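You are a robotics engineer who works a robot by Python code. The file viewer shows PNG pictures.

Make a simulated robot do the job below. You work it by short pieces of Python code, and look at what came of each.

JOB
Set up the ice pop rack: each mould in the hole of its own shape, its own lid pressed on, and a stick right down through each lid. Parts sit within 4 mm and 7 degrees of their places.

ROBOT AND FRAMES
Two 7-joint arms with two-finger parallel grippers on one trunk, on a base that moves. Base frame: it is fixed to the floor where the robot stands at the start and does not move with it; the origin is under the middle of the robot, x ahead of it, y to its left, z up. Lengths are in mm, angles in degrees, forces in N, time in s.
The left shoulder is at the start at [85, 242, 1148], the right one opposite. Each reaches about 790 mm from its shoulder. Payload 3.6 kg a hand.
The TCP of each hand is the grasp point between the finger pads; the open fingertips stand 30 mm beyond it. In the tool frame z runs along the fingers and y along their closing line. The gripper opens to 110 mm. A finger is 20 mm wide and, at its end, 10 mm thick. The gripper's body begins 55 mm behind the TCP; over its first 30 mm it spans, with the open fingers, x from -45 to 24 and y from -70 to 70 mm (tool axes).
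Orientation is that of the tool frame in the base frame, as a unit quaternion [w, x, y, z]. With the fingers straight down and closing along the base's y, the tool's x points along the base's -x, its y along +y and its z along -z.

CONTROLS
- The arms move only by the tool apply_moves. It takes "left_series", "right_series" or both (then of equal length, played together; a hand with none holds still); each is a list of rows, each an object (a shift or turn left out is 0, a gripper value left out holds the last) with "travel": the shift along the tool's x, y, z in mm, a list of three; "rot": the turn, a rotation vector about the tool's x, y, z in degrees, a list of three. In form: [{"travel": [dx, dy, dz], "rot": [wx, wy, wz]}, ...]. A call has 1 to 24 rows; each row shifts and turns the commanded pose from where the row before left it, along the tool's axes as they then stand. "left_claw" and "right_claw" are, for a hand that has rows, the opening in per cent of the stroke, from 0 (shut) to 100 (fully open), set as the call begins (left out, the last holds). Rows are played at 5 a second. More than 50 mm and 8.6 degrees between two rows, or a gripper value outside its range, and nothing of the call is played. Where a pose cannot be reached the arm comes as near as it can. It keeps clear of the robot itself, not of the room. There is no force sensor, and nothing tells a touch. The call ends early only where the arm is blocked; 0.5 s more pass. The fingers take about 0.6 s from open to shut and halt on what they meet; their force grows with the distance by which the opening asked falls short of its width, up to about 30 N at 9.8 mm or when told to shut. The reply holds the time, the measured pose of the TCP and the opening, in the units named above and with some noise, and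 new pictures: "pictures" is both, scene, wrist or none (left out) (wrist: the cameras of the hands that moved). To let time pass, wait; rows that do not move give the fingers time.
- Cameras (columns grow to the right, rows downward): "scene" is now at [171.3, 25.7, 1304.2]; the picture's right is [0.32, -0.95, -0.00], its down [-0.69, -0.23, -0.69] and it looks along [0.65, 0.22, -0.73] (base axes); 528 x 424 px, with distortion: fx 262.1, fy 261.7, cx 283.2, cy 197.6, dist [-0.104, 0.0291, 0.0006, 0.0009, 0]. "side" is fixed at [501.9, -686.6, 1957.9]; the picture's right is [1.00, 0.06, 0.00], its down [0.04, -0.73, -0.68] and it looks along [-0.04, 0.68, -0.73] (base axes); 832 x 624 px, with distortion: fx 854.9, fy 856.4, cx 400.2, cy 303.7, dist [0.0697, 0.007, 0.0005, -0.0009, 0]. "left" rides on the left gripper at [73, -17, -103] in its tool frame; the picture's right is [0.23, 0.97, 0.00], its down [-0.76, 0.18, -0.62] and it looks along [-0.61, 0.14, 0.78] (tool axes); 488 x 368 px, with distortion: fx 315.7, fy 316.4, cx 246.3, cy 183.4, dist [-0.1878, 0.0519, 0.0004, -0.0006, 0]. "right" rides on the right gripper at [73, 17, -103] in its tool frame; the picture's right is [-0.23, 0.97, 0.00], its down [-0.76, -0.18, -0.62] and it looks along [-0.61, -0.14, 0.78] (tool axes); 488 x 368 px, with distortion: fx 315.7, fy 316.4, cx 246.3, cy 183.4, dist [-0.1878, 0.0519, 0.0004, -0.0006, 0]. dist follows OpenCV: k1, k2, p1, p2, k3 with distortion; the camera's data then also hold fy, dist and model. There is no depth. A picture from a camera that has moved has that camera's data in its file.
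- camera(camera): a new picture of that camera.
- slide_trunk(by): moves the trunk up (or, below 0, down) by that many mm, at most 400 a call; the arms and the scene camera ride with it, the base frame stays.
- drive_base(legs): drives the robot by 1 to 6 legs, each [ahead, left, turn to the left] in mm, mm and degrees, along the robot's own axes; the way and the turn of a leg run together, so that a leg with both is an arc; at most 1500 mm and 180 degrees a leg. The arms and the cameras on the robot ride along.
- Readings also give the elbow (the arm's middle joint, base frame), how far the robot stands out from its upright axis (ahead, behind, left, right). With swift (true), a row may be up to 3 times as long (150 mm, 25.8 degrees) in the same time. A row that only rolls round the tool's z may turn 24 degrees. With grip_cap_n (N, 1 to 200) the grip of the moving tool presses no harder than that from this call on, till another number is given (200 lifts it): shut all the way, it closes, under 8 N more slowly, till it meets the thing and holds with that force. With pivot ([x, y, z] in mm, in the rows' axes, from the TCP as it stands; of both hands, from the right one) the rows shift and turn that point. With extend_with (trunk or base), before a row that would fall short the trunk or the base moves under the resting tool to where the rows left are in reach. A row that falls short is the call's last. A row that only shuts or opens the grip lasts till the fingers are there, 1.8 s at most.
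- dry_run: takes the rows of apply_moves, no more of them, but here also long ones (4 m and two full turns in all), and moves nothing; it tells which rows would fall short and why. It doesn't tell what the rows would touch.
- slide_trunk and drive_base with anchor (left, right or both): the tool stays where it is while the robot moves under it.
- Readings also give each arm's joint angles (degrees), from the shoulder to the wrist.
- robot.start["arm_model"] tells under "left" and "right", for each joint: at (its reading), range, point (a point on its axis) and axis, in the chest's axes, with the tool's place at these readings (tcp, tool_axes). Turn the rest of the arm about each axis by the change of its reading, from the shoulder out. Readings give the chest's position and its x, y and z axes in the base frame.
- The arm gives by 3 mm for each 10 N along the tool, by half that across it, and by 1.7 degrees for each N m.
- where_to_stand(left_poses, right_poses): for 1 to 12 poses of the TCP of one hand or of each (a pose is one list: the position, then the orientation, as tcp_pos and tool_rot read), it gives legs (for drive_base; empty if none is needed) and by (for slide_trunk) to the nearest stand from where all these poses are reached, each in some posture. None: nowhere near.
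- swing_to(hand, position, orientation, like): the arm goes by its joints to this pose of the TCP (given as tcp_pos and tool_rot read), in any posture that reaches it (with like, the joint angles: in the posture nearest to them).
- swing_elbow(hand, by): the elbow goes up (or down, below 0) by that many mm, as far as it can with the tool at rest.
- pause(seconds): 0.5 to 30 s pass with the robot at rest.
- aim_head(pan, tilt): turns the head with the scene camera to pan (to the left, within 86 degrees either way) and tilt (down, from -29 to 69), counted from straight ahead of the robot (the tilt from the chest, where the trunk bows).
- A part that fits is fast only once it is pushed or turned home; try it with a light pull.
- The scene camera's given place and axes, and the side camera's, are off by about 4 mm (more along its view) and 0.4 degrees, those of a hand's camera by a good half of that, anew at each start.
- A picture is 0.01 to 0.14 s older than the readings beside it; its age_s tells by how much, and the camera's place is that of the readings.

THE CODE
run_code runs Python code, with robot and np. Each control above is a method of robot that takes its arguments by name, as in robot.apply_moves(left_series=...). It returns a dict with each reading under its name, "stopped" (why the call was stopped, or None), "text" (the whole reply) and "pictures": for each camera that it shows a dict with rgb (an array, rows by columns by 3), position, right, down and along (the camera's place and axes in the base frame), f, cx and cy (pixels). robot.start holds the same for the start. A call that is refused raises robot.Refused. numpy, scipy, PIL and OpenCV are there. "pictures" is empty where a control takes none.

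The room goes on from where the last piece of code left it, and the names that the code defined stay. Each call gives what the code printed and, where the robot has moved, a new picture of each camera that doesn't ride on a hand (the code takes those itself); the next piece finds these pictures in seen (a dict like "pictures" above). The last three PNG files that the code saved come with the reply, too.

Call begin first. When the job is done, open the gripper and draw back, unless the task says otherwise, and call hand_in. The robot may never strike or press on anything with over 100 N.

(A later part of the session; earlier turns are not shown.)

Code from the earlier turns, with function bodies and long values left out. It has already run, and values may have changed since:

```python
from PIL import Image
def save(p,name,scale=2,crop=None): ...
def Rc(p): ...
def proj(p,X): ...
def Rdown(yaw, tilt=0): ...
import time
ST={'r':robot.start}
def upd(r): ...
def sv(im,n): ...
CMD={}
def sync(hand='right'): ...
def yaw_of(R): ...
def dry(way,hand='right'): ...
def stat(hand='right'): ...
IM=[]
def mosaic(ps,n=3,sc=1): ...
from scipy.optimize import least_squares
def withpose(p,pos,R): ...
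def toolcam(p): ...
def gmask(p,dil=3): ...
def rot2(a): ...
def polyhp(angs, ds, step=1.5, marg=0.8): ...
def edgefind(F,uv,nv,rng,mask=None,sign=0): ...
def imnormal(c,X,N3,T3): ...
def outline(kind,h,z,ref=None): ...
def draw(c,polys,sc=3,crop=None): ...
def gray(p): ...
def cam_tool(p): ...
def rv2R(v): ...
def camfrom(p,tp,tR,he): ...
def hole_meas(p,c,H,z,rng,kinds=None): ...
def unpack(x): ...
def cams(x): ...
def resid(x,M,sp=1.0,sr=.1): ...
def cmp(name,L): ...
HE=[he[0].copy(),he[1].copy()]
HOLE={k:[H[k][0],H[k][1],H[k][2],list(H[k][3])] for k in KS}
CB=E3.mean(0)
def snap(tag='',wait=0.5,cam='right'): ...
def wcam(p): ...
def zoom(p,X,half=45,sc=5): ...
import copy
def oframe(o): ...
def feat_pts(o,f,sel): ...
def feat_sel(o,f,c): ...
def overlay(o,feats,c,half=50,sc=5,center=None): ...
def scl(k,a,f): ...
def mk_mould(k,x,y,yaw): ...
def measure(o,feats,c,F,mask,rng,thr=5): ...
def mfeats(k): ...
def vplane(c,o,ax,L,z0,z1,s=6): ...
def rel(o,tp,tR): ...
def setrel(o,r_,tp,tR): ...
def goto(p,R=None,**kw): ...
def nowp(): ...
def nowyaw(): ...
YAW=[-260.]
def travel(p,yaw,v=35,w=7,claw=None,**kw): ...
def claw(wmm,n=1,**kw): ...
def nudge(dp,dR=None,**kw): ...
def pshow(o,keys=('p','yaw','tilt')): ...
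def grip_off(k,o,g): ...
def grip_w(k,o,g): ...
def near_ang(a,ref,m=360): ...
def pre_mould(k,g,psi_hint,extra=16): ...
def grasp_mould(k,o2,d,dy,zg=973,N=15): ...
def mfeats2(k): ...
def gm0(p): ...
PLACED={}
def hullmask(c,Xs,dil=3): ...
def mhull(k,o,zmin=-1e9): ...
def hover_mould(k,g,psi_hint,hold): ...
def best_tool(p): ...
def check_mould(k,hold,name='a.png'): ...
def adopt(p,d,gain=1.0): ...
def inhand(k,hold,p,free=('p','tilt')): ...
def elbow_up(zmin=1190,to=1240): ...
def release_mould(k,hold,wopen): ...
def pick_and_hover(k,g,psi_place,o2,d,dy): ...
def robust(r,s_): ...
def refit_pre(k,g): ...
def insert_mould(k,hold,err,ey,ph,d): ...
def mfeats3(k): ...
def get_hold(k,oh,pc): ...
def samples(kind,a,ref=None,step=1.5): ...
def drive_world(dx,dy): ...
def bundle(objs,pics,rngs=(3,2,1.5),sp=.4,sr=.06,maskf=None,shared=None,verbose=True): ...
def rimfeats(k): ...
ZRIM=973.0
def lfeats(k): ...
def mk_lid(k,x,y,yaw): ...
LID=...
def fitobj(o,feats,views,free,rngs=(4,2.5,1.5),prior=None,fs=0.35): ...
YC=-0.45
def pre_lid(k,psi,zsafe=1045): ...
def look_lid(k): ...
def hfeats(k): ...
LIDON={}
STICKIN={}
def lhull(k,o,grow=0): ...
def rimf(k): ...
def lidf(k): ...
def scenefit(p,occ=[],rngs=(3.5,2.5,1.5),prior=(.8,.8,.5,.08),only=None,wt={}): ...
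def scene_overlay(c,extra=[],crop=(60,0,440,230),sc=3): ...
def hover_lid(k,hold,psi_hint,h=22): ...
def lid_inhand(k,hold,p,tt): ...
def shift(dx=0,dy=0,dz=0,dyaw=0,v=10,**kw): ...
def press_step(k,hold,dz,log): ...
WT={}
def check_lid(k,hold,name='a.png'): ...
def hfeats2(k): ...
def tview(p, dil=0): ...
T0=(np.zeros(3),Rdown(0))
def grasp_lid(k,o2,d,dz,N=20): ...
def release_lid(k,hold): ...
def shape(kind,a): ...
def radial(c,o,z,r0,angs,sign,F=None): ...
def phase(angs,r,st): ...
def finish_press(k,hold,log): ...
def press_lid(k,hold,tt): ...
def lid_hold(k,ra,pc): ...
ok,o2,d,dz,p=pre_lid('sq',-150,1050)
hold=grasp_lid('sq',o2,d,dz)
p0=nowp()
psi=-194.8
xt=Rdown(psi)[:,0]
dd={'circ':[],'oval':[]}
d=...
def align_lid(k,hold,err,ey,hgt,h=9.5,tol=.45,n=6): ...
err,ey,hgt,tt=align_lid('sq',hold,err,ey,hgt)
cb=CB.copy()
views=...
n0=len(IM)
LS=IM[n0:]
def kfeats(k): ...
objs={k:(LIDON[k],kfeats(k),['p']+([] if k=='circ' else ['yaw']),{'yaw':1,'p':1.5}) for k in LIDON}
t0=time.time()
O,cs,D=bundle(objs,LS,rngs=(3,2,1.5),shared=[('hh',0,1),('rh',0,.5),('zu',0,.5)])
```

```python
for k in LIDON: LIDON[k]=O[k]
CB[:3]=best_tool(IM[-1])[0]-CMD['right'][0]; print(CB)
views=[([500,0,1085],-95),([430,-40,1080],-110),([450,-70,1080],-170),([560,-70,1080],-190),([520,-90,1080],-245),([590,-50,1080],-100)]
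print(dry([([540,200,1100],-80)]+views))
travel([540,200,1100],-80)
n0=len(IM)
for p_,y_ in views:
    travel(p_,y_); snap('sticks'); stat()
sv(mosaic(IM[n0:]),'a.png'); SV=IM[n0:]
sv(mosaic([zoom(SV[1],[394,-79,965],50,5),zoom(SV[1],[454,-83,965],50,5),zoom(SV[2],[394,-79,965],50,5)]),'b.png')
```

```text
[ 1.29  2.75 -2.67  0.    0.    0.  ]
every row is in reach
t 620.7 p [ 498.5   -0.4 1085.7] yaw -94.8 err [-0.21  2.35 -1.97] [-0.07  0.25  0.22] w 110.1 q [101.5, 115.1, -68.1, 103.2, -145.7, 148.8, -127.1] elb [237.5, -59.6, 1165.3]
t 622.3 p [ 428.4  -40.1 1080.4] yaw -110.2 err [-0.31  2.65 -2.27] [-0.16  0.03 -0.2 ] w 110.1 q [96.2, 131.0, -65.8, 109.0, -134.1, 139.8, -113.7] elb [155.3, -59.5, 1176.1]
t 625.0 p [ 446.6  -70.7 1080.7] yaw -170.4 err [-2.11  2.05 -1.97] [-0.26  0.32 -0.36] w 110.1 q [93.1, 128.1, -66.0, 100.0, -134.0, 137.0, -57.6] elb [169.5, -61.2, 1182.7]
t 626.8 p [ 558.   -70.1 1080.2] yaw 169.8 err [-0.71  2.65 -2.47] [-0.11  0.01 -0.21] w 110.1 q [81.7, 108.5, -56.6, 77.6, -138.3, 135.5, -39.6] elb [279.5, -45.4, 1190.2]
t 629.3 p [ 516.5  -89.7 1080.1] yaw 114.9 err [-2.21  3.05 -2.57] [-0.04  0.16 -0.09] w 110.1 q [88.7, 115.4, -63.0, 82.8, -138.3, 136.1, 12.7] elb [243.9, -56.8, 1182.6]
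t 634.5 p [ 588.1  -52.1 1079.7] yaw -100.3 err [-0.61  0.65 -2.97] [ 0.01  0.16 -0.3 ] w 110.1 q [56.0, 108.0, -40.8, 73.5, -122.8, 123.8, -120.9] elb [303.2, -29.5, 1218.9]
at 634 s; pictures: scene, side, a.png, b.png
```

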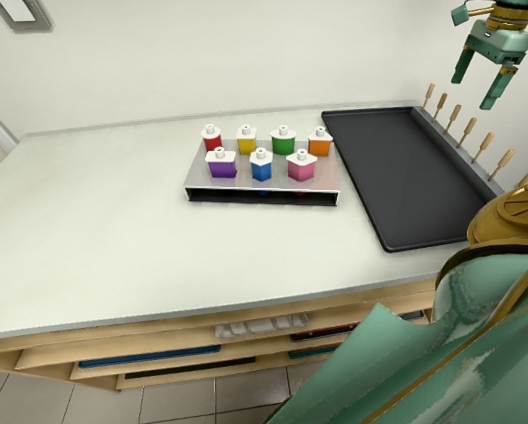

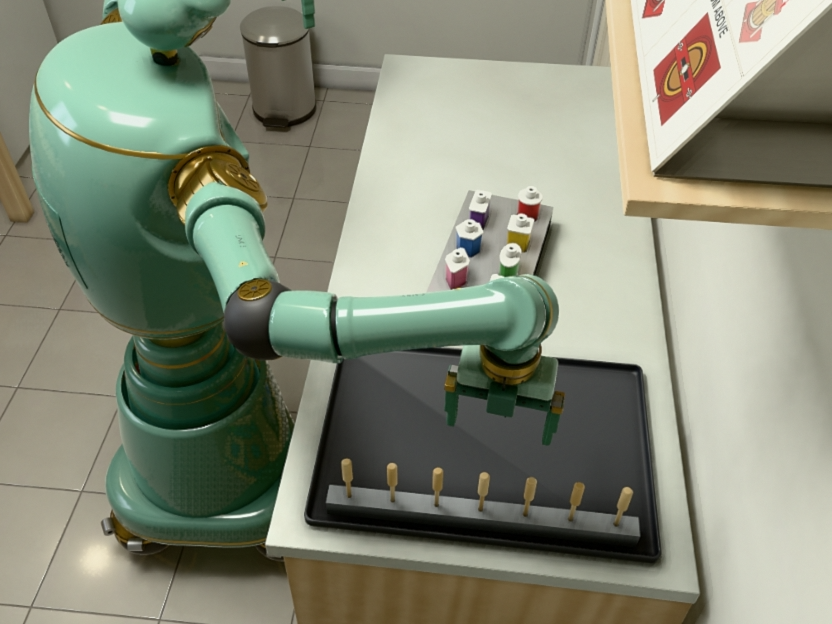

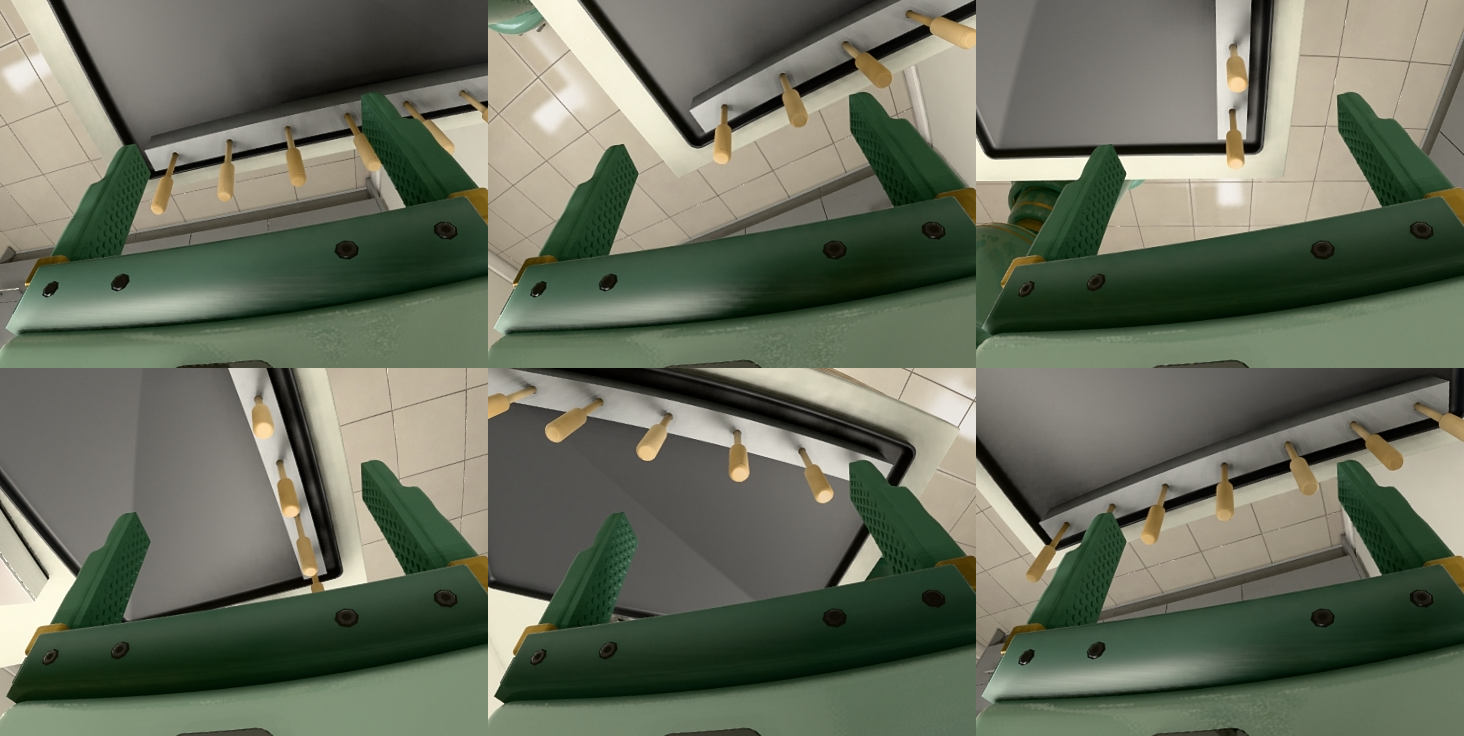

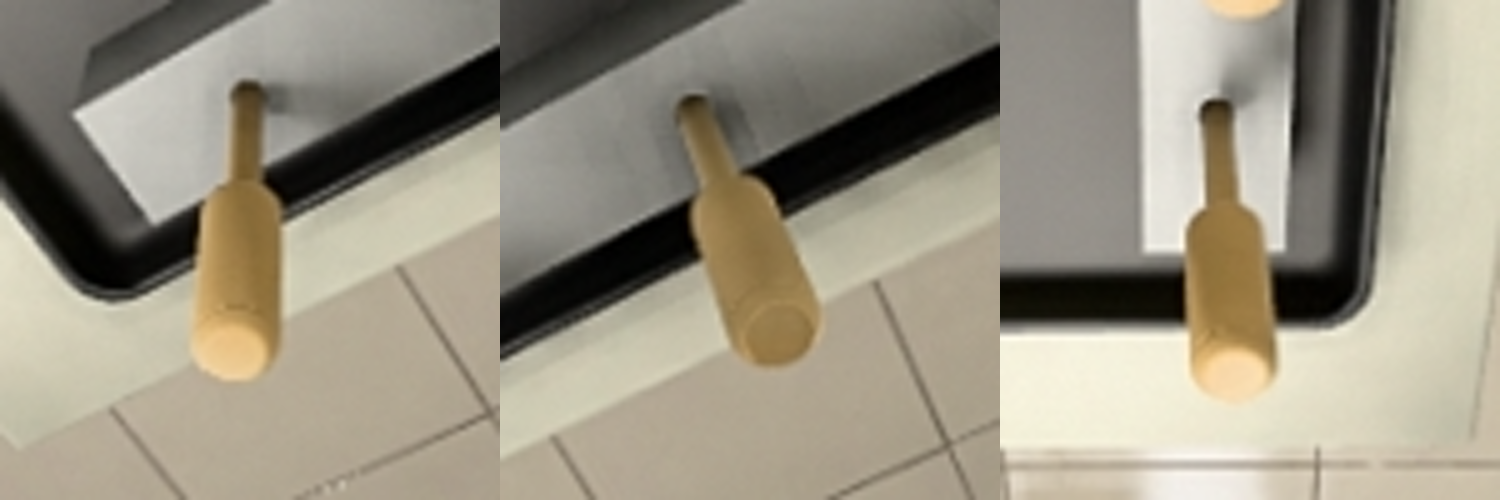

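```python
def mk_stick(x,y): return dict(p=[x,y,1000.],tilt=[0,0],yaw=[0.],z0=[0.],z1=[-4.5],zH=[-43.],zS=[-83.],rH=[6.],rs=[2.8],rt=[4.4],rt2=[5.0])
SF=[('sil','circ','rH','zH','rH','z1',.05,.95,-2),('sil','circ','rs','zS','rs','zH',.05,.55,-2),('ring','circ','rH','zH','near',-2),('ring','circ','rt2','z0','far',-2)]
STK={i:mk_stick(394+60*i,-77.5-3.85*i) for i in range(7)}
vs=[(wcam(p),gmask(p)) for p in SV]
for i in STK:
    STK[i]=fitobj(STK[i],SF[:1],vs,[('p',0),('p',1)],rngs=(6,4,2)); pshow(STK[i])
objs={i:(STK[i],SF,['p','tilt'],{'p':2,'tilt':1}) for i in range(6)}
t0=time.time(); O,cs,D=bundle(objs,SV,rngs=(3,2,1.5),shared=[('rH',0,1),('rs',0,.5),('zH',0,3),('rt2',0,.5)]); print(time.time()-t0)
for k,o in O.items(): print(k,end=' '); pshow(o,('p','tilt','rH','rs','zH','rt2'))
sv(mosaic([overlay(O[k],SF,cs[j],45,5) for k,j in [(0,1),(1,1),(0,2),(2,4),(3,5),(4,5)]],3),'a.png')
```

```text
(77, 0.606, 0.48) p [ 394.69  -74.88 1000.  ] yaw [0.] tilt [0 0]
(110, 0.744, 0.38) p [ 454.21  -78.46 1000.  ] yaw [0.] tilt [0 0]
(108, 0.549, 0.55) p [ 514.01  -82.93 1000.  ] yaw [0.] tilt [0 0]
(99, 0.47, 0.57) p [ 573.41  -86.38 1000.  ] yaw [0.] tilt [0 0]
(44, 0.555, 0.5) p [ 632.34  -89.64 1000.  ] yaw [0.] tilt [0 0]
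(32, 0.345, 0.72) p [ 691.63  -92.82 1000.  ] yaw [0.] tilt [0 0]
(13, 0.091, 0.85) p [ 743.59  -89.94 1000.  ] yaw [0.] tilt [0 0]
view corr std [0.48 0.59 0.24 0.02 0.02 0.04]
48.76495289802551
0 (288, 0.151) p [394.57 -75.23 996.59] tilt [-0.14  0.11] rH [6.37] rs [2.82] zH [-37.45] rt2 [6.1]
1 (379, 0.117) p [454.02 -78.65 996.73] tilt [-0.08 -0.06] rH [6.37] rs [2.82] zH [-37.45] rt2 [6.1]
2 (383, 0.137) p [513.56 -82.19 996.71] tilt [-0.13 -0.06] rH [6.37] rs [2.82] zH [-37.45] rt2 [6.1]
3 (324, 0.113) p [573.12 -85.76 996.77] tilt [-0.1  -0.05] rH [6.37] rs [2.82] zH [-37.45] rt2 [6.1]
4 (149, 0.092) p [632.52 -89.38 996.87] tilt [ 0.12 -0.06] rH [6.37] rs [2.82] zH [-37.45] rt2 [6.1]
5 (144, 0.142) p [691.88 -92.7  997.33] tilt [-0.   -0.11] rH [6.37] rs [2.82] zH [-37.45] rt2 [6.1]
at 634 s; pictures: a.png
```

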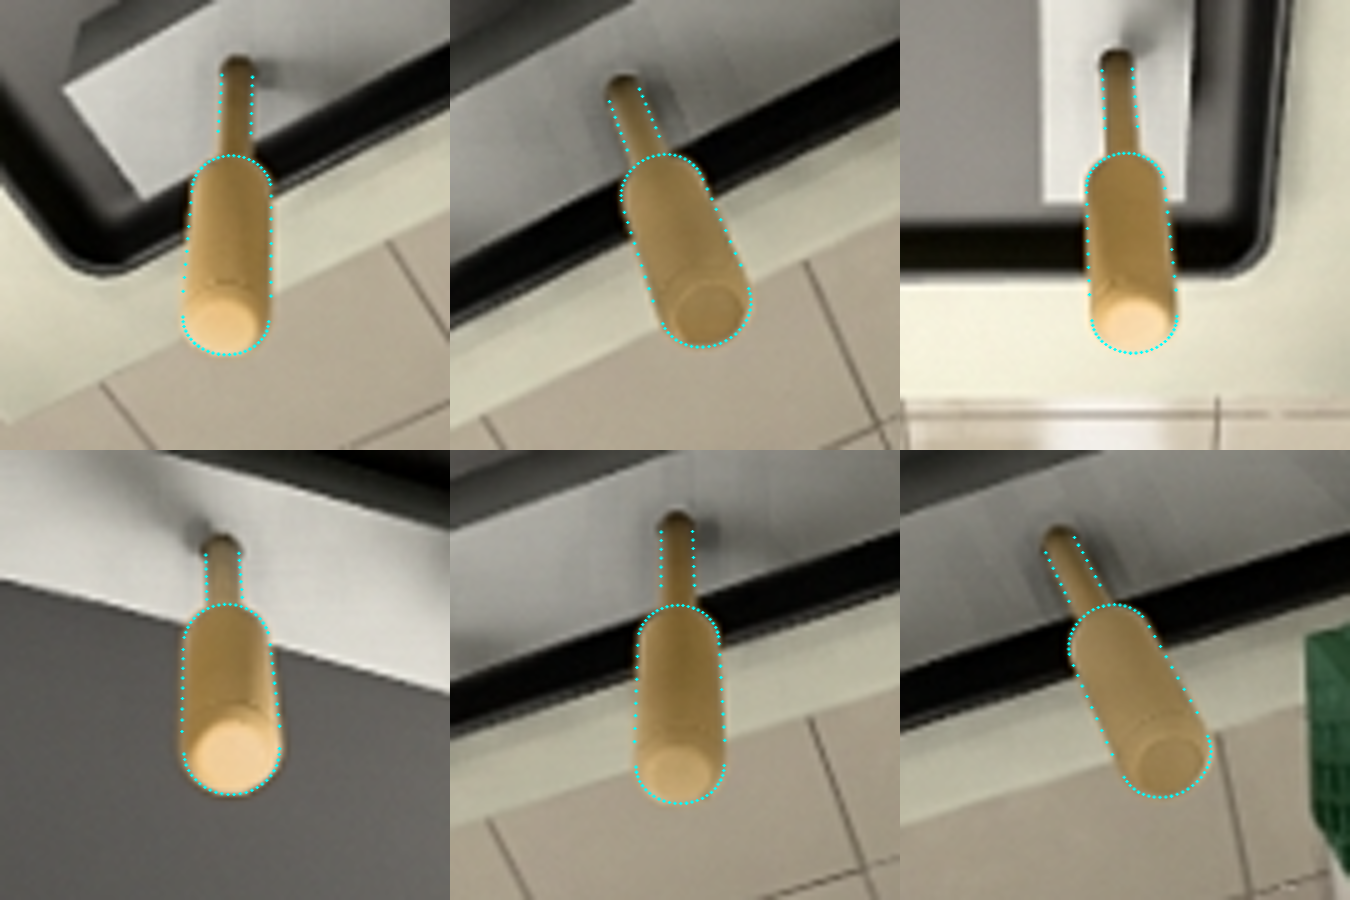

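```python
for i in range(6): STK[i]=O[i]; STK[i]['tilt']=[0,0]; STK[i]['p'][2]=996.75; STK[i]['z1']=[-1.]; STK[i]['zS']=[-80.]
STK[6]=copy.deepcopy(STK[5]); STK[6]['p']=[751.4,-96.3,996.75]
ZG=996.0
def look_stick(i,name='a.png'):
    p=snap('prestick'); c=wcam(p); o=fitobj(STK[i],SF,[(c,gmask(p,1))],[('p',0),('p',1)],rngs=(5,3,2)); tp,tR=best_tool(p); r_=tR.T@(np.array(o['p'])+[0,0,-15]-tp)
    ok=o['q'][0]>40 and o['q'][1]<.5 and np.linalg.norm(np.array(o['p'])-STK[i]['p'])<3.5
    print('stick',i,o['q'],np.array(o['p'])-STK[i]['p'],'rel',r_,'ok',ok,'w',p['w']); sv(overlay(o,SF,c,80,4),name)
    return ok,(tR@[r_[0],r_[1]-YC,0])[:2],tp[2],o,p
def pre_stick(i,psi):
    o=STK[i]; p0=nowp()
    if p0[2]<1075: travel([p0[0],p0[1],1075],YAW[0])
    travel([*o['p'][:2],1075],psi,claw=27/1.1); 
    while ST['r']['right_grip_width']>29: claw(27,3)
    travel([*o['p'][:2],1036],psi,v=20); stat()
    return look_stick(i)
print(dry([([394.6,-75,1075],-130),([394.6,-75,996],-130),([394.6,-75,1115],-130),([662,503,1115],-150),([662,503,1020],-150)]))
ok,d,zt,o,p=pre_stick(0,-130)
```

```text
every row is in reach
t 638.2 p [ 392.5  -75.5 1036.3] yaw -130.4 err [-0.78  2.47 -2.37] [-0.15  0.31 -0.35] w 27.0 q [88.1, 141.5, -74.7, 109.8, -116.7, 115.1, -88.1] elb [104.0, -46.2, 1203.6]
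stick 0 (76, 0.177, 0.95) [-0.45 -0.41  0.  ] rel [-0.18  1.31 54.81] ok True w 27.0
at 639 s; pictures: scene, side, a.png
```

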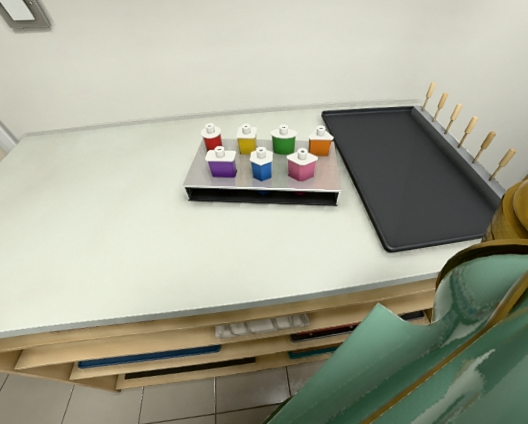

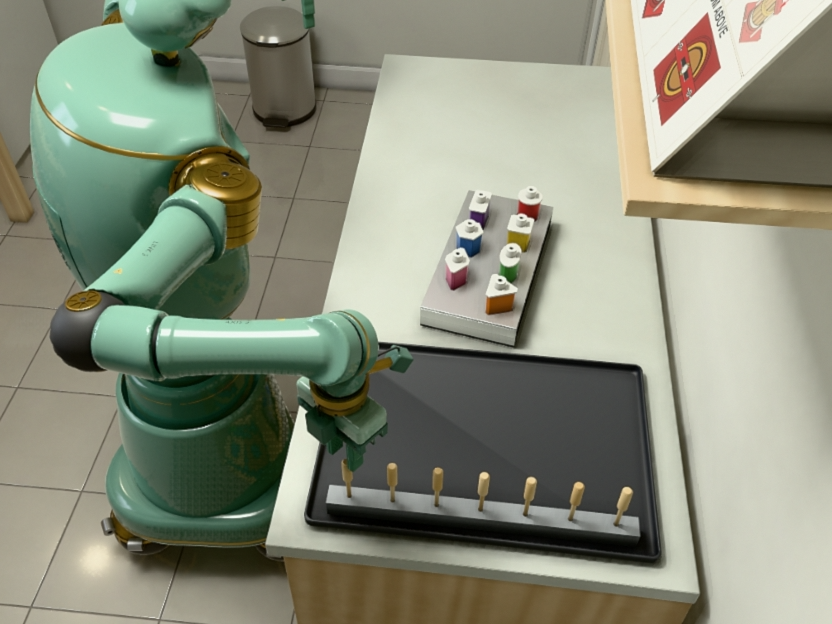

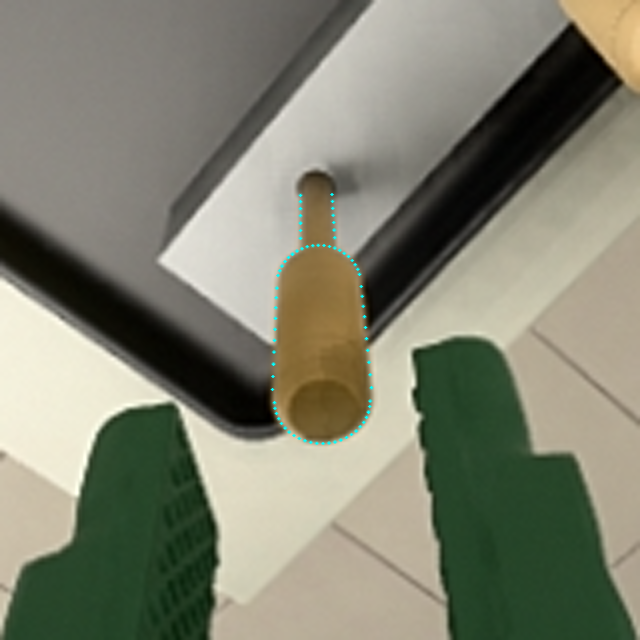

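```python
def grasp_stick(i,d,zt,N=20):
    shift(d[0],d[1],0); shift(0,0,ZG+2-zt,v=15); ok,d,zt,o,p=look_stick(i,None or 'c.png'); assert ok
    for n in range(3):
        shift(d[0]*.8,d[1]*.8,-2 if n%2==0 else 1.5,v=4); ok,d,zt,o,pa=look_stick(i,'c.png'); assert ok
        if abs(d@Rdown(YAW[0])[:2,1])<.6 and np.linalg.norm(d)<1.3: break
    ra=rel(o,*best_tool(pa))
    claw(0,grip_cap_n=N); upd(robot.pause(seconds=.5)); pb=snap('stickclosed',0); stat(); assert 10<pb['w']<14
    shift(0,0,12,v=4); shift(0,0,22,v=6); pm=snap('stickout'); p0=nowp(); travel([p0[0],p0[1],1112],YAW[0],v=25); pc=snap('stickheld'); stat()
    return ra,pa,pb,pm,pc
ra,pa,pb,pm,pc=grasp_stick(0,d,zt)
print(ra[0]); sv(mosaic([q_['rgb'][40:220,190:310] for q_ in(pa,pb,pm,pc)],4,3),'a.png'); save(pc,'b.png',12,(215,55,275,125))
```

```text
stick 0 (68, 0.278, 0.74) [-0.69  0.27  0.  ] rel [-0.26 -0.48 16.66] ok True w 27.0
stick 0 (67, 0.346, 0.72) [0.15 1.04 0.  ] rel [ 0.81 -0.29 13.71] ok True w 27.0
t 643.6 p [393.1 -78.9 994.9] yaw -130.4 err [-1.25  0.48 -3.2 ] [ 0.31  0.15 -0.35] w 12.0 q [93.2, 140.9, -82.6, 110.5, -119.3, 110.7, -85.7] elb [103.2, -48.9, 1177.8]
t 648.0 p [ 393.1  -76.9 1112.9] yaw -130.3 err [-1.25  2.48 -1.77] [ 0.36  0.04 -0.31] w 12.0 q [78.9, 142.2, -61.7, 103.5, -112.9, 124.1, -95.9] elb [113.5, -35.4, 1242.4]
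[ 0.75 -0.33 -1.29]
at 648 s; pictures: scene, side, c.png, a.png, b.png
```

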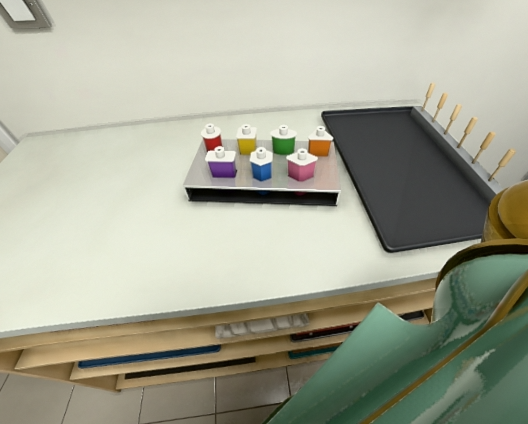

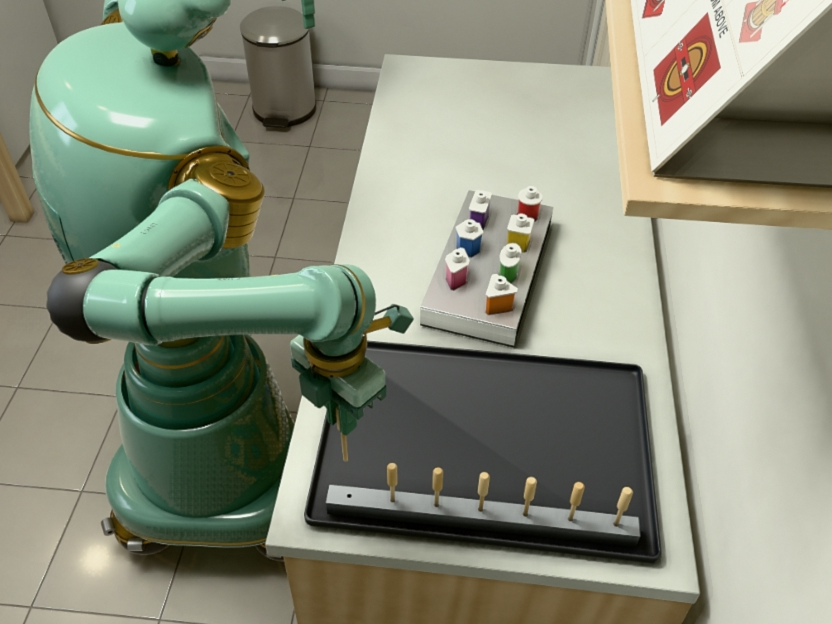

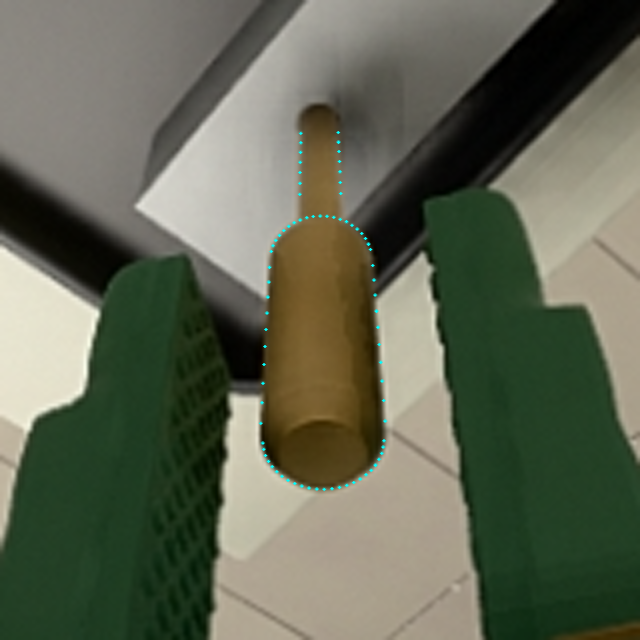

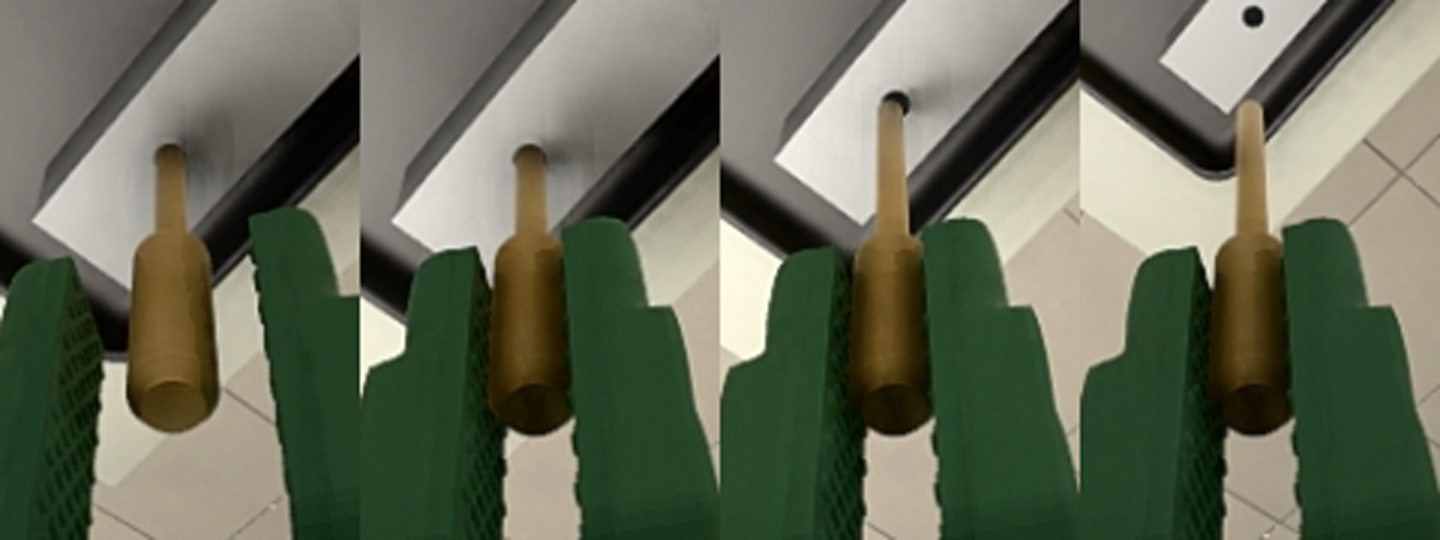

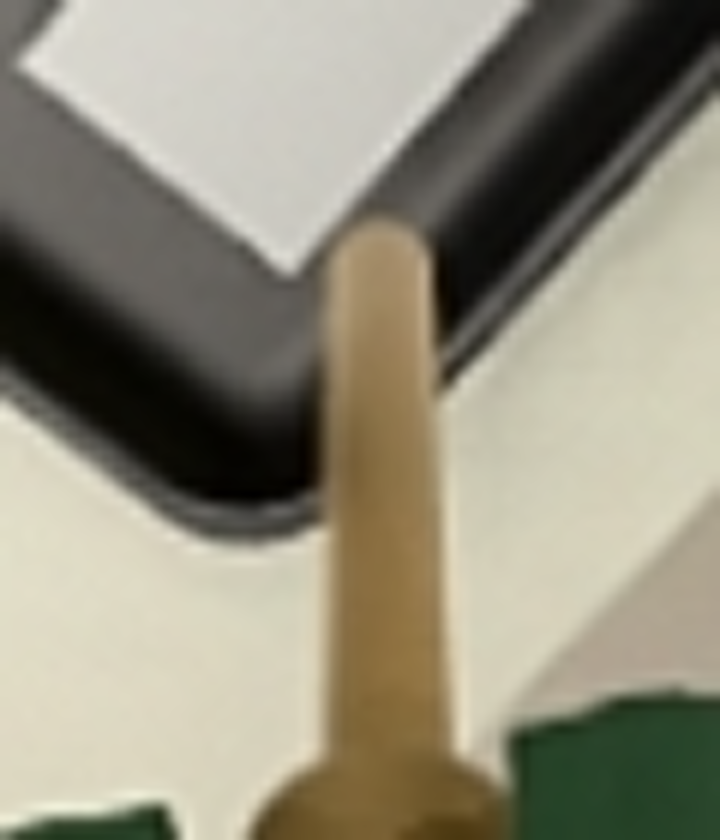

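```python
HF=[('sil','circ','rs','zT','rs','zH',.03,.68,0),('ring','circ','rH','zH','near',-2),('ring','circ','rt2','z0','far',0),('ring','circ','rs','zT','near',0)]
ZT=[-106.]
def stick_hold(i,ra,pcs,freeL=False):
    o0=setrel(STK[i],(np.array([ra[0][0],YC,ra[0][2]]),ra[1]),*T0); o0['zT']=list(ZT)
    vs=[(tview(q_)[0],gm0(q_)) for q_ in pcs]
    if freeL:
        o0=fitobj(o0,HF[3:],vs,['zT'],rngs=(6,3)); 
    o=fitobj(o0,HF,vs,['p','tilt']+(['zT'] if freeL else []),rngs=(3,2,1.5),prior={('p',0):.6,('p',1):.15,('p',2):.3,('tilt',0):.6,('tilt',1):.05 if freeL else .4,'zT':3})
    h=rel(o,*T0); tip=h[0]+h[1]@[0,0,o['zT'][0]]; print('held',o['q'],h[0],'tilt',np.array(o['tilt']),'zT',np.array(o['zT']),'tip',tip)
    return h,o,tip
travel([450,30,1112],-140); pd=snap('stickheld')
hold,oh,tip=stick_hold(0,ra,[pd],True)
sv(overlay(oh,HF,tview(pd)[0],70,6),'a.png')
S3=robot.camera(camera='side')['pictures']['side']; tt=best_tool(pd); ow=setrel(oh,hold,*tt); X=np.array([oframe(ow)[0]+oframe(ow)[1]@[0,0,z_] for z_ in(-37.45,oh['zT'][0])]+[np.array(STK[j]['p'])+[0,0,z_] for j in(1,2) for z_ in(0,-37.45)])
u=proj(S3,X); print(u); sv(draw(S3,[X],8,(340,370,460,510)),'b.png')
```

```text
held (83, 0.212, 0.89) [ 0.2  -0.45 -1.22] tilt [0.26 0.22] zT [-110.88] tip [  0.61   0.05 109.66]
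[[389.94 363.68]
 [390.75 397.14]
 [389.43 466.99]
 [389.68 482.4 ]
 [435.   471.56]
 [434.18 486.92]]
at 650 s; pictures: scene, side, a.png, b.png
```

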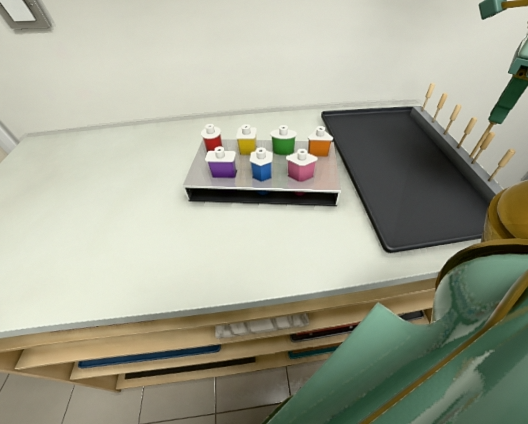

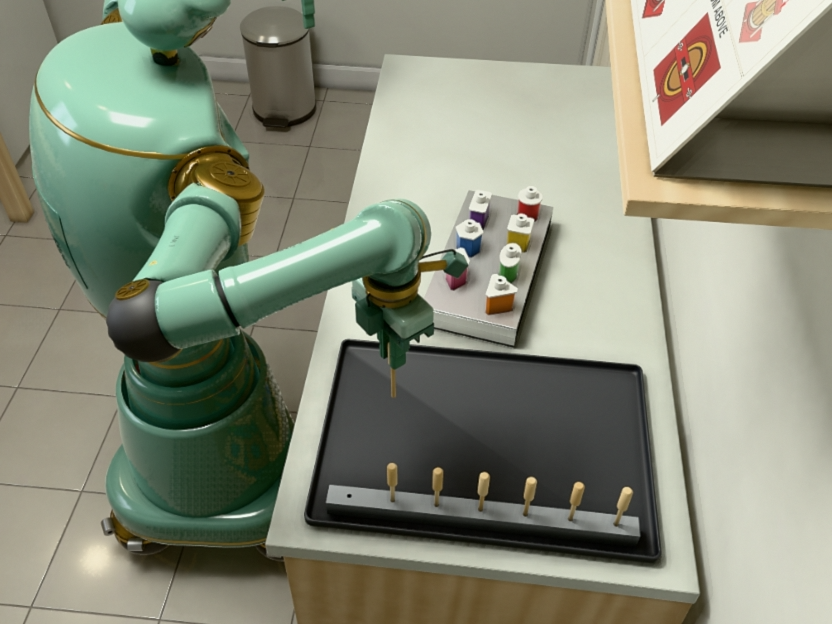

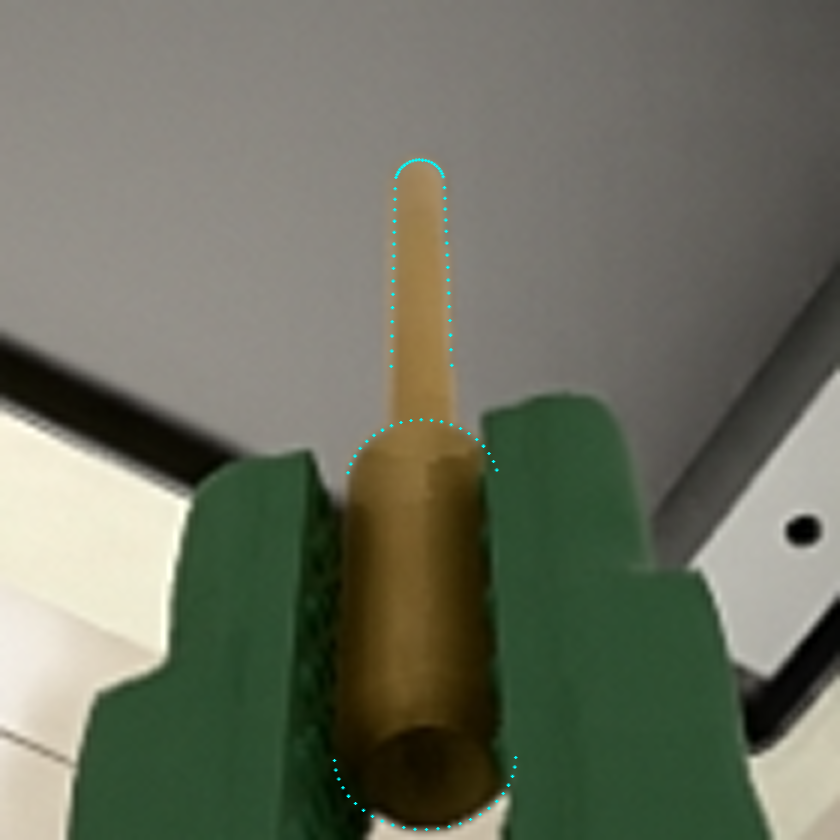

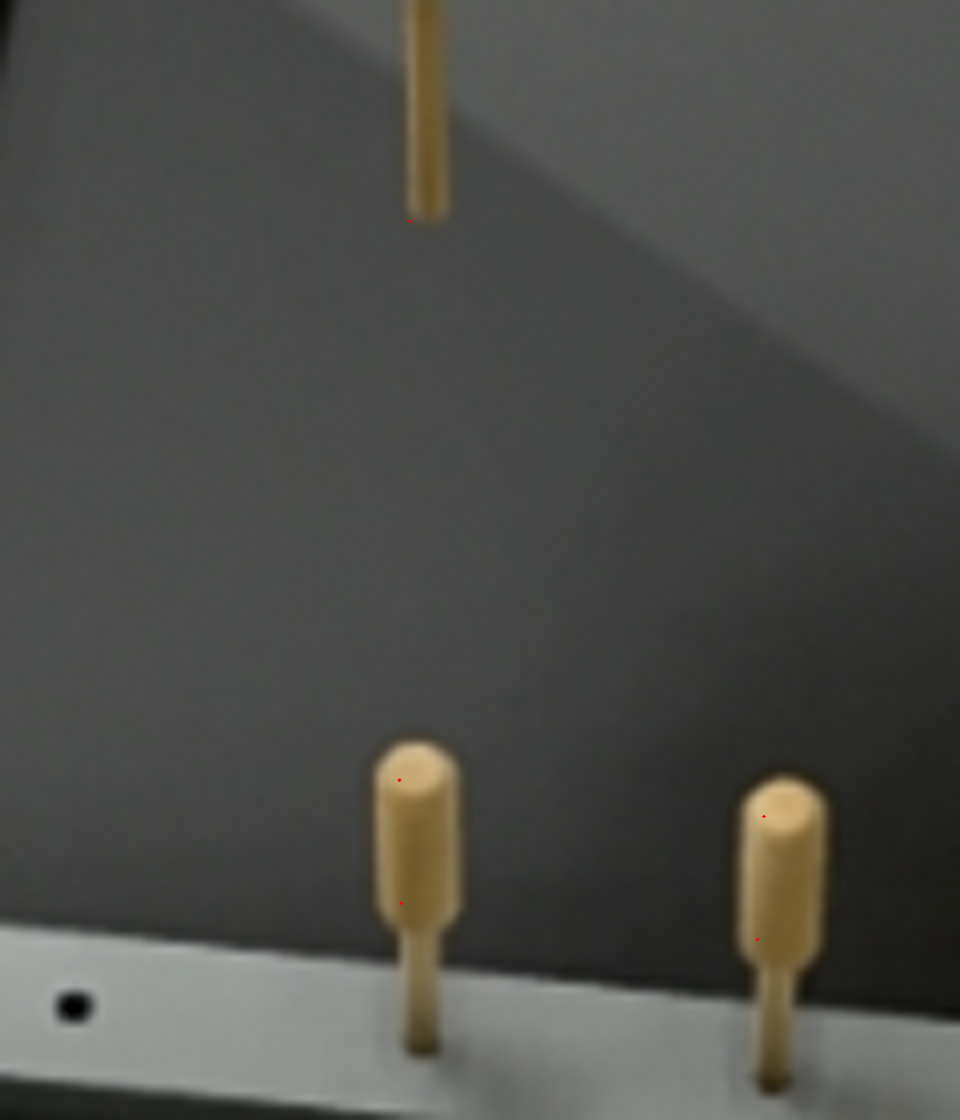

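```python
ZT=[-109.2]; ZK=989.9
hold,oh,tip=stick_hold(0,ra,[pd])
def lidf(k): return kfeats(k) if k not in DONE else kfeats(k)[:2]
DONE=set()
def shull(o):
    p,R=oframe(o); B=shape('circ',[1.])[0]
    f=lambda r,za,zb: np.vstack([np.c_[B*r,np.full(len(B),za)],np.c_[B*r,np.full(len(B),zb)]])@R.T+p
    return [f(6.6,3,-37.5),f(3.0,-37,max(ZT[0],ZK-p[2]-1))]
def scenefit(p,occ=[],rngs=(3.5,2.5,1.5),prior=(.8,.8,.5,.08),only=None,wt={}):
    tp,tR=best_tool(p); d=np.zeros(4); F=p['rgb'].astype(float)
    def cam(d): return camfrom(p,tp+d[:3],rv2R([0,0,d[3]])@tR,HE)
    m=gmask(p,2)|hullmask(cam(d),occ,0)|hullmask(cam(d),[X for o in STICKIN.values() for X in shull(o)],2); cnt={}
    for rng in rngs:
        c=cam(d); XX=[np.zeros((0,3))];UV=[np.zeros((0,2))];NV=[np.zeros((0,2))];WW=[np.zeros(0)]
        for k in PLACED:
            if only and k not in only: continue
            o,ft=LIDON[k],lidf(k); e=(np.array(o['p'])-c['position'])@Rc(c)
            if e[2]<40 or np.abs(e[:2]/e[2]).max()>1.1: continue
            ms=measure(o,ft,c,F,m,rng); cnt[k]=sum(len(a[1]) for a in ms)
            for f,sel,uv,nv in ms: XX.append(feat_pts(o,f,sel)[0]);UV.append(uv);NV.append(nv);WW.append(np.full(len(uv),wt.get(k,1.)*(.4 if k in DONE else 1)))
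        XX=np.vstack(XX);UV=np.vstack(UV);NV=np.vstack(NV);WW=np.concatenate(WW)
        if len(XX)==0: return d,(0,0),(tp,tR),cam(d)
        sol=least_squares(lambda d:np.r_[WW*robust(((proj(cam(d),XX)-UV)*NV).sum(1),max(.3,rng/5)),d/np.array(prior)*.6],d); d=sol.x
    r=sol.fun[:-4]/WW; return d,(len(r),round(float(np.median(np.abs(r))),3),{k:v for k,v in cnt.items() if v}),(tp+d[:3],rv2R([0,0,d[3]])@tR),cam(d)
def check_stick(k,oh,name='a.png',refit=False):
    p=snap('stickhover'); hold=rel(oh,*T0); tip=hold[0]+hold[1]@[0,0,ZT[0]]
    d,q,tt,c=scenefit(p,shull(setrel(oh,hold,*best_tool(p))),wt={k:1.5}); ow=setrel(oh,hold,*tt)
    if refit:
        o=fitobj(LIDON[k],kfeats(k),[(c,gmask(p,1)|hullmask(c,shull(ow),0))],[('p',0),('p',1)],rngs=(2.5,1.5),prior={'p':.6}); print('  lid refit',o['q'],np.array(o['p'])-LIDON[k]['p']); LIDON[k]['p']=o['p']
    T=tt[0]+tt[1]@tip; err=np.array(LIDON[k]['p'][:2])-T[:2]; hgt=T[2]-ZK
    print('fit',d,q,'err',err,'height %.2f'%hgt,'tilt',np.array(ow['tilt']),'true-now',tt[0]-nowp())
    if name:
        Xs=[feat_pts(LIDON[k],f,s_)[0] for f in kfeats(k) for s_ in [feat_sel(LIDON[k],f,c)] if len(s_)]+[feat_pts(ow,f,feat_sel(ow,f,c))[0] for f in (HF[0],HF[3])]
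        sv(np.hstack([draw(c,Xs,7,(207,35,287,125)),draw(c,[],7,(207,35,287,125))]),name)
    return err,hgt,q,p,tt
def hover_stick(k,oh,psi):
    hold=rel(oh,*T0); tip=hold[0]+hold[1]@[0,0,ZT[0]]; xy=np.array(LIDON[k]['p'][:2])-(Rdown(psi)@tip)[:2]
    travel([*xy,ZK+22+tip[2]],psi); stat(); return check_stick(k,oh,refit=True)
def align_stick(k,oh,err,hgt,h=4,tol=.5,n=6):
    for i in range(n):
        g=1 if i==0 else .7; dz=h-hgt
        if abs(dz)<1.3: dz=1.3 if hgt<h+.3 else -1.3
        shift(err[0]*g,err[1]*g,dz,v=8); err,hgt,q,ph,tt=check_stick(k,oh)
        assert np.linalg.norm(err)<3
        if np.linalg.norm(err)<tol: break
    return err,hgt,tt
travel([540,200,1120],-150)
err,hgt,q,ph,tt=hover_stick('circ',oh,-150); os_=Image.open('a.png'); os_.save('b.png')
err,hgt,tt=align_stick('circ',oh,err,hgt)
```

```text
held (82, 0.223, 0.85) [ 0.28 -0.45 -1.29] tilt [0.33 0.46] zT [-109.2] tip [  1.15   0.17 107.9 ]
time: 654.4
left_tcp_pos: [210.4, 867.8, 1142.1]
left_tool_rot: [-0.001, -0.258, 0.966, 0.0]
left_grip_width: 110.2
left_joint angles: [146.8, 58.6, -107.6, 113.3, 164.6, -126.3, 98.7]
left_elbow: [-56.0, 958.8, 1260.7]
right_tcp_pos: [655.7, 481.4, 1119.8]
right_tool_rot: [-0.003, 0.967, 0.254, 0.001]
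right_grip_width: 12.0
right_joint angles: [-57.0, 146.6, 83.5, 62.8, -122.7, 129.4, -16.2]
right_elbow: [489.0, 251.9, 1237.4]
right hand out of reach, approached as far as the arm can: row 10 (row 10: joint 2 at its end (1 is at the shoulder); short by 21.0 mm and 0.0 degrees)
right joints allow a turn about the tool's z of: [190.0, -150.0]
trunk travel left (down, up): [-264.0, 499.0]
robot x, y, heading: [-2.6, 416.8, 29.7]
stands out: [703.0, 304.0, 565.0, 457.0]
chest position: [55.4, 453.0, 1140.0]
chest axes: [[0.8515, 0.4874, -0.193], [-0.4968, 0.8679, 0.0], [0.1675, 0.0959, 0.9812]]
head pan, tilt: [-42.1, 47.9]
Traceback (most recent call last):
  File "code93", line 39, in hover_stick
    travel([*xy,ZK+22+tip[2]],psi); stat(); return check_stick(k,oh,refit=True)
    ~~~~~~^^^^^^^^^^^^^^^^^^^^^^^^
  File "code23", line 25, in travel
    r=goto(p0+(p-p0)*i/n,y0+(yaw-y0)*i/n,v=v,w=w,claw=claw,**kw)
  File "code23", line 17, in goto
    return move(np.array(p,float)-CB[:3],rv2R(CB[3:]).T@R,**kw)
  File "code11", line 33, in move
    print(r['text']); raise RuntimeError('off %s %s'%(e,a))
                      ^^^^^^^^^^^^^^^^^^^^^^^^^^^^^^^^^^^^^
RuntimeError: off [ -4.53 -18.57  -2.67] [ 0.36 -0.02 -0.57]
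at 654 s; pictures: scene, side
```

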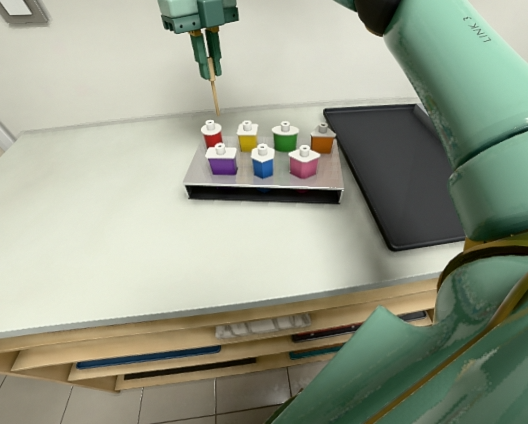

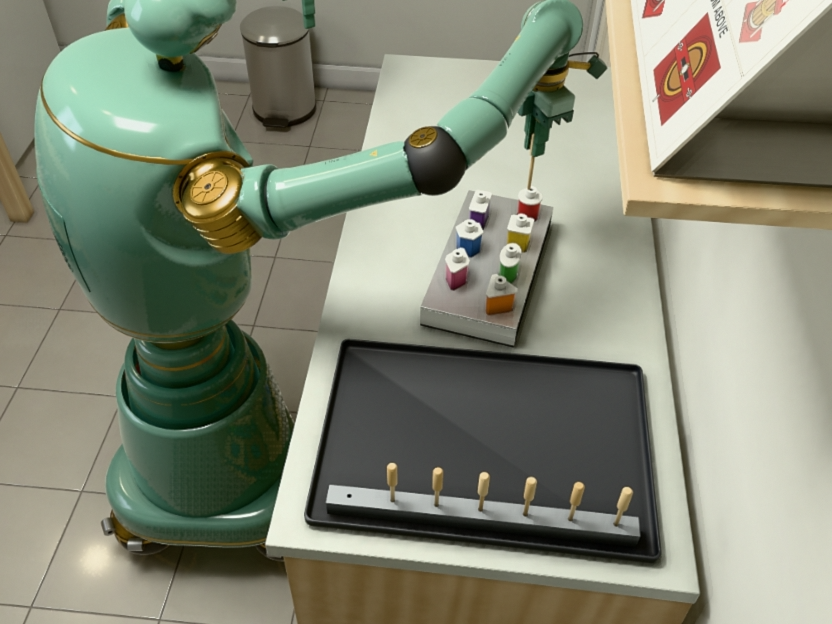

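```python
def resync():
    upd(robot.pause(seconds=.5)); sync('right'); CB[:]=0; CB[:3]=[.82,1.21,-.13]; YAW[0]=near_ang(yaw_of(CMD['right'][1]),YAW[0])
resync()
print(dry([([540,200,1120],-150),([460,60,1090],-145),([460,60,1035],-145)]))
travel([540,200,1120],-150); stat(); travel([460,60,1090],-145); stat(); travel([460,60,1035],-145); stat()
e=ST['r']['right_elbow'][2]; upd(robot.swing_elbow(hand='right',by=float(1140-e))); stat()
print(dry([([560,170,1035],-150),([600,200,1050],-150),([610,210,1120],-150),([661,502,1120],-150),([661,502,1025],-150)]))
```

```text
right hand would fall short: row 2 (row 2: joint 6 at its end (1 is at the shoulder); short by 149.0 mm and 5.0 degrees; another posture of the arm reaches the last pose; with extend_with the robot looks for a place from which the rows are in reach)
t 657.2 p [ 538.6  199.1 1119.1] yaw -150.0 err [-0.58  0.31 -1.03] [0.   0.   0.02] w 11.9 q [-20.4, 93.7, 60.5, 110.7, -142.8, 156.4, -40.6] elb [373.8, 4.0, 1177.9]
t 660.0 p [ 459.2   57.  1091. ] yaw -145.0 err [ 0.02 -1.79  0.87] [ 0.14 -0.07  0.02] w 11.9 q [69.8, 129.8, -51.2, 118.0, -103.7, 113.6, -47.2] elb [188.2, -40.9, 1255.7]
t 660.9 p [ 459.8   56.6 1035.3] yaw -145.1 err [ 0.62 -2.19  0.17] [ 0.11  0.03 -0.09] w 11.9 q [74.8, 128.2, -63.1, 122.2, -106.6, 105.1, -41.0] elb [188.4, -48.3, 1231.8]
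t 662.2 p [ 459.6   56.5 1035.6] yaw -145.0 err [ 0.42 -2.29  0.47] [0.11 0.03 0.02] w 11.9 q [104.7, 121.6, -76.6, 122.2, -132.1, 133.8, -53.3] elb [208.2, -61.4, 1145.6]
every row is in reach
at 662 s; pictures: scene, side
```

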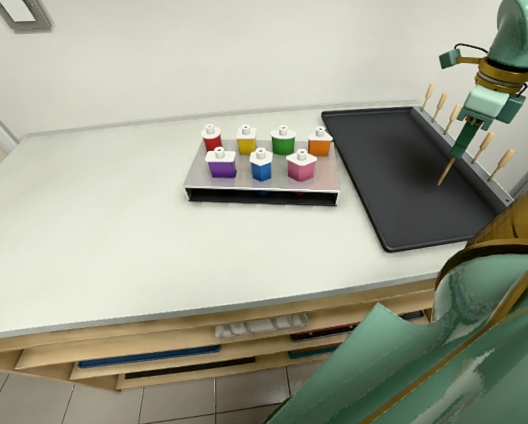

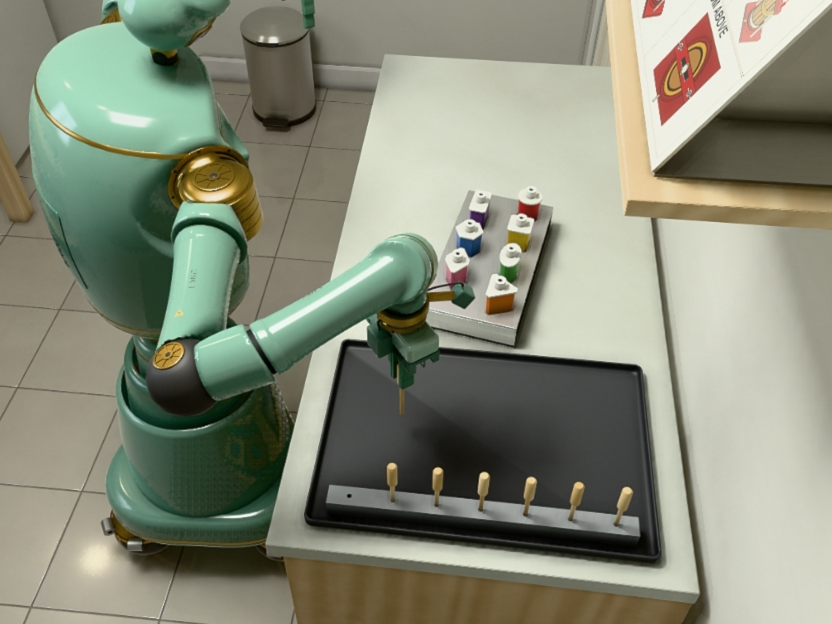

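```python
print(stat())
print(CB, YAW, nowp())
```

```text
t 662.2 p [ 459.6   56.5 1035.6] yaw -145.0 err [ 0.42 -2.29  0.47] [0.11 0.03 0.02] w 11.9 q [104.7, 121.6, -76.6, 122.2, -132.1, 133.8, -53.3] elb [208.2, -61.4, 1145.6]
None
[ 0.82  1.21 -0.13  0.    0.    0.  ] [-145] [ 460.   60. 1035.]
at 662 s; pictures: none, as the robot has not moved
```

```python
print(dry([([560,170,1035],-150),([600,200,1050],-150),([610,210,1120],-150),([661,502,1120],-150),([661,502,1025],-150)]))
```

```text
every row is in reach
at 662 s; pictures: scene, side
```

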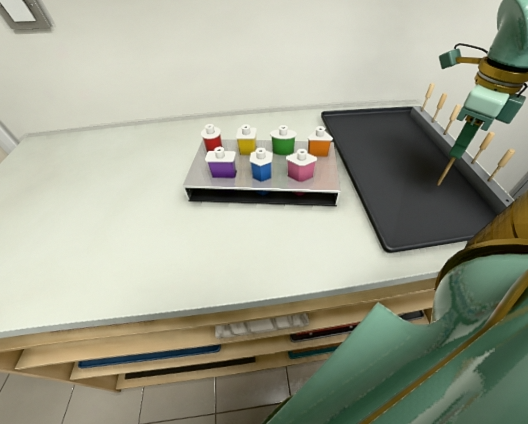

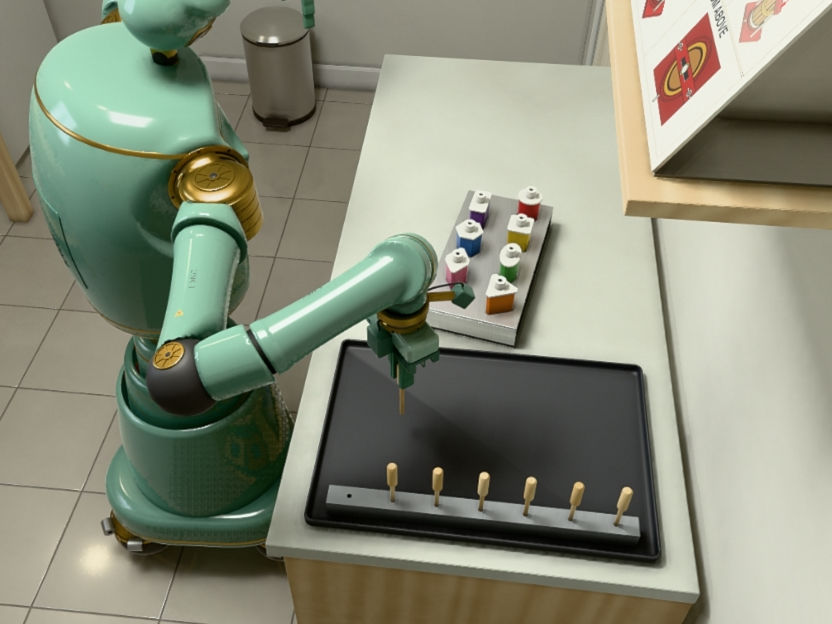

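```python
travel([560,170,1035],-150); stat()
travel([600,200,1050],-150); stat()
travel([610,210,1125],-150); stat()
print(dry([([661,502,1125],-150),([661,502,1025],-150)]))
```

```text
t 663.7 p [ 559.3  168.2 1034.3] yaw -150.0 err [ 0.12 -0.59 -0.83] [ 0.03 -0.11  0.02] w 11.9 q [108.4, 94.1, -83.2, 111.3, -132.8, 131.0, -30.1] elb [351.0, -19.1, 1154.6]
t 664.6 p [ 600.7  197.7 1050.6] yaw -150.0 err [ 1.52 -1.09  0.47] [ 0.03 -0.11  0.02] w 11.9 q [108.0, 84.4, -81.4, 101.8, -135.5, 133.9, -31.9] elb [390.7, 13.0, 1161.4]
t 665.6 p [ 608.   207.7 1126.2] yaw -149.9 err [-1.18 -1.09  1.07] [ 0.03 -0.11  0.13] w 11.9 q [121.5, 77.5, -85.3, 93.5, -148.7, 154.2, -47.9] elb [413.6, 35.1, 1189.8]
every row is in reach
at 666 s; pictures: scene, side
```

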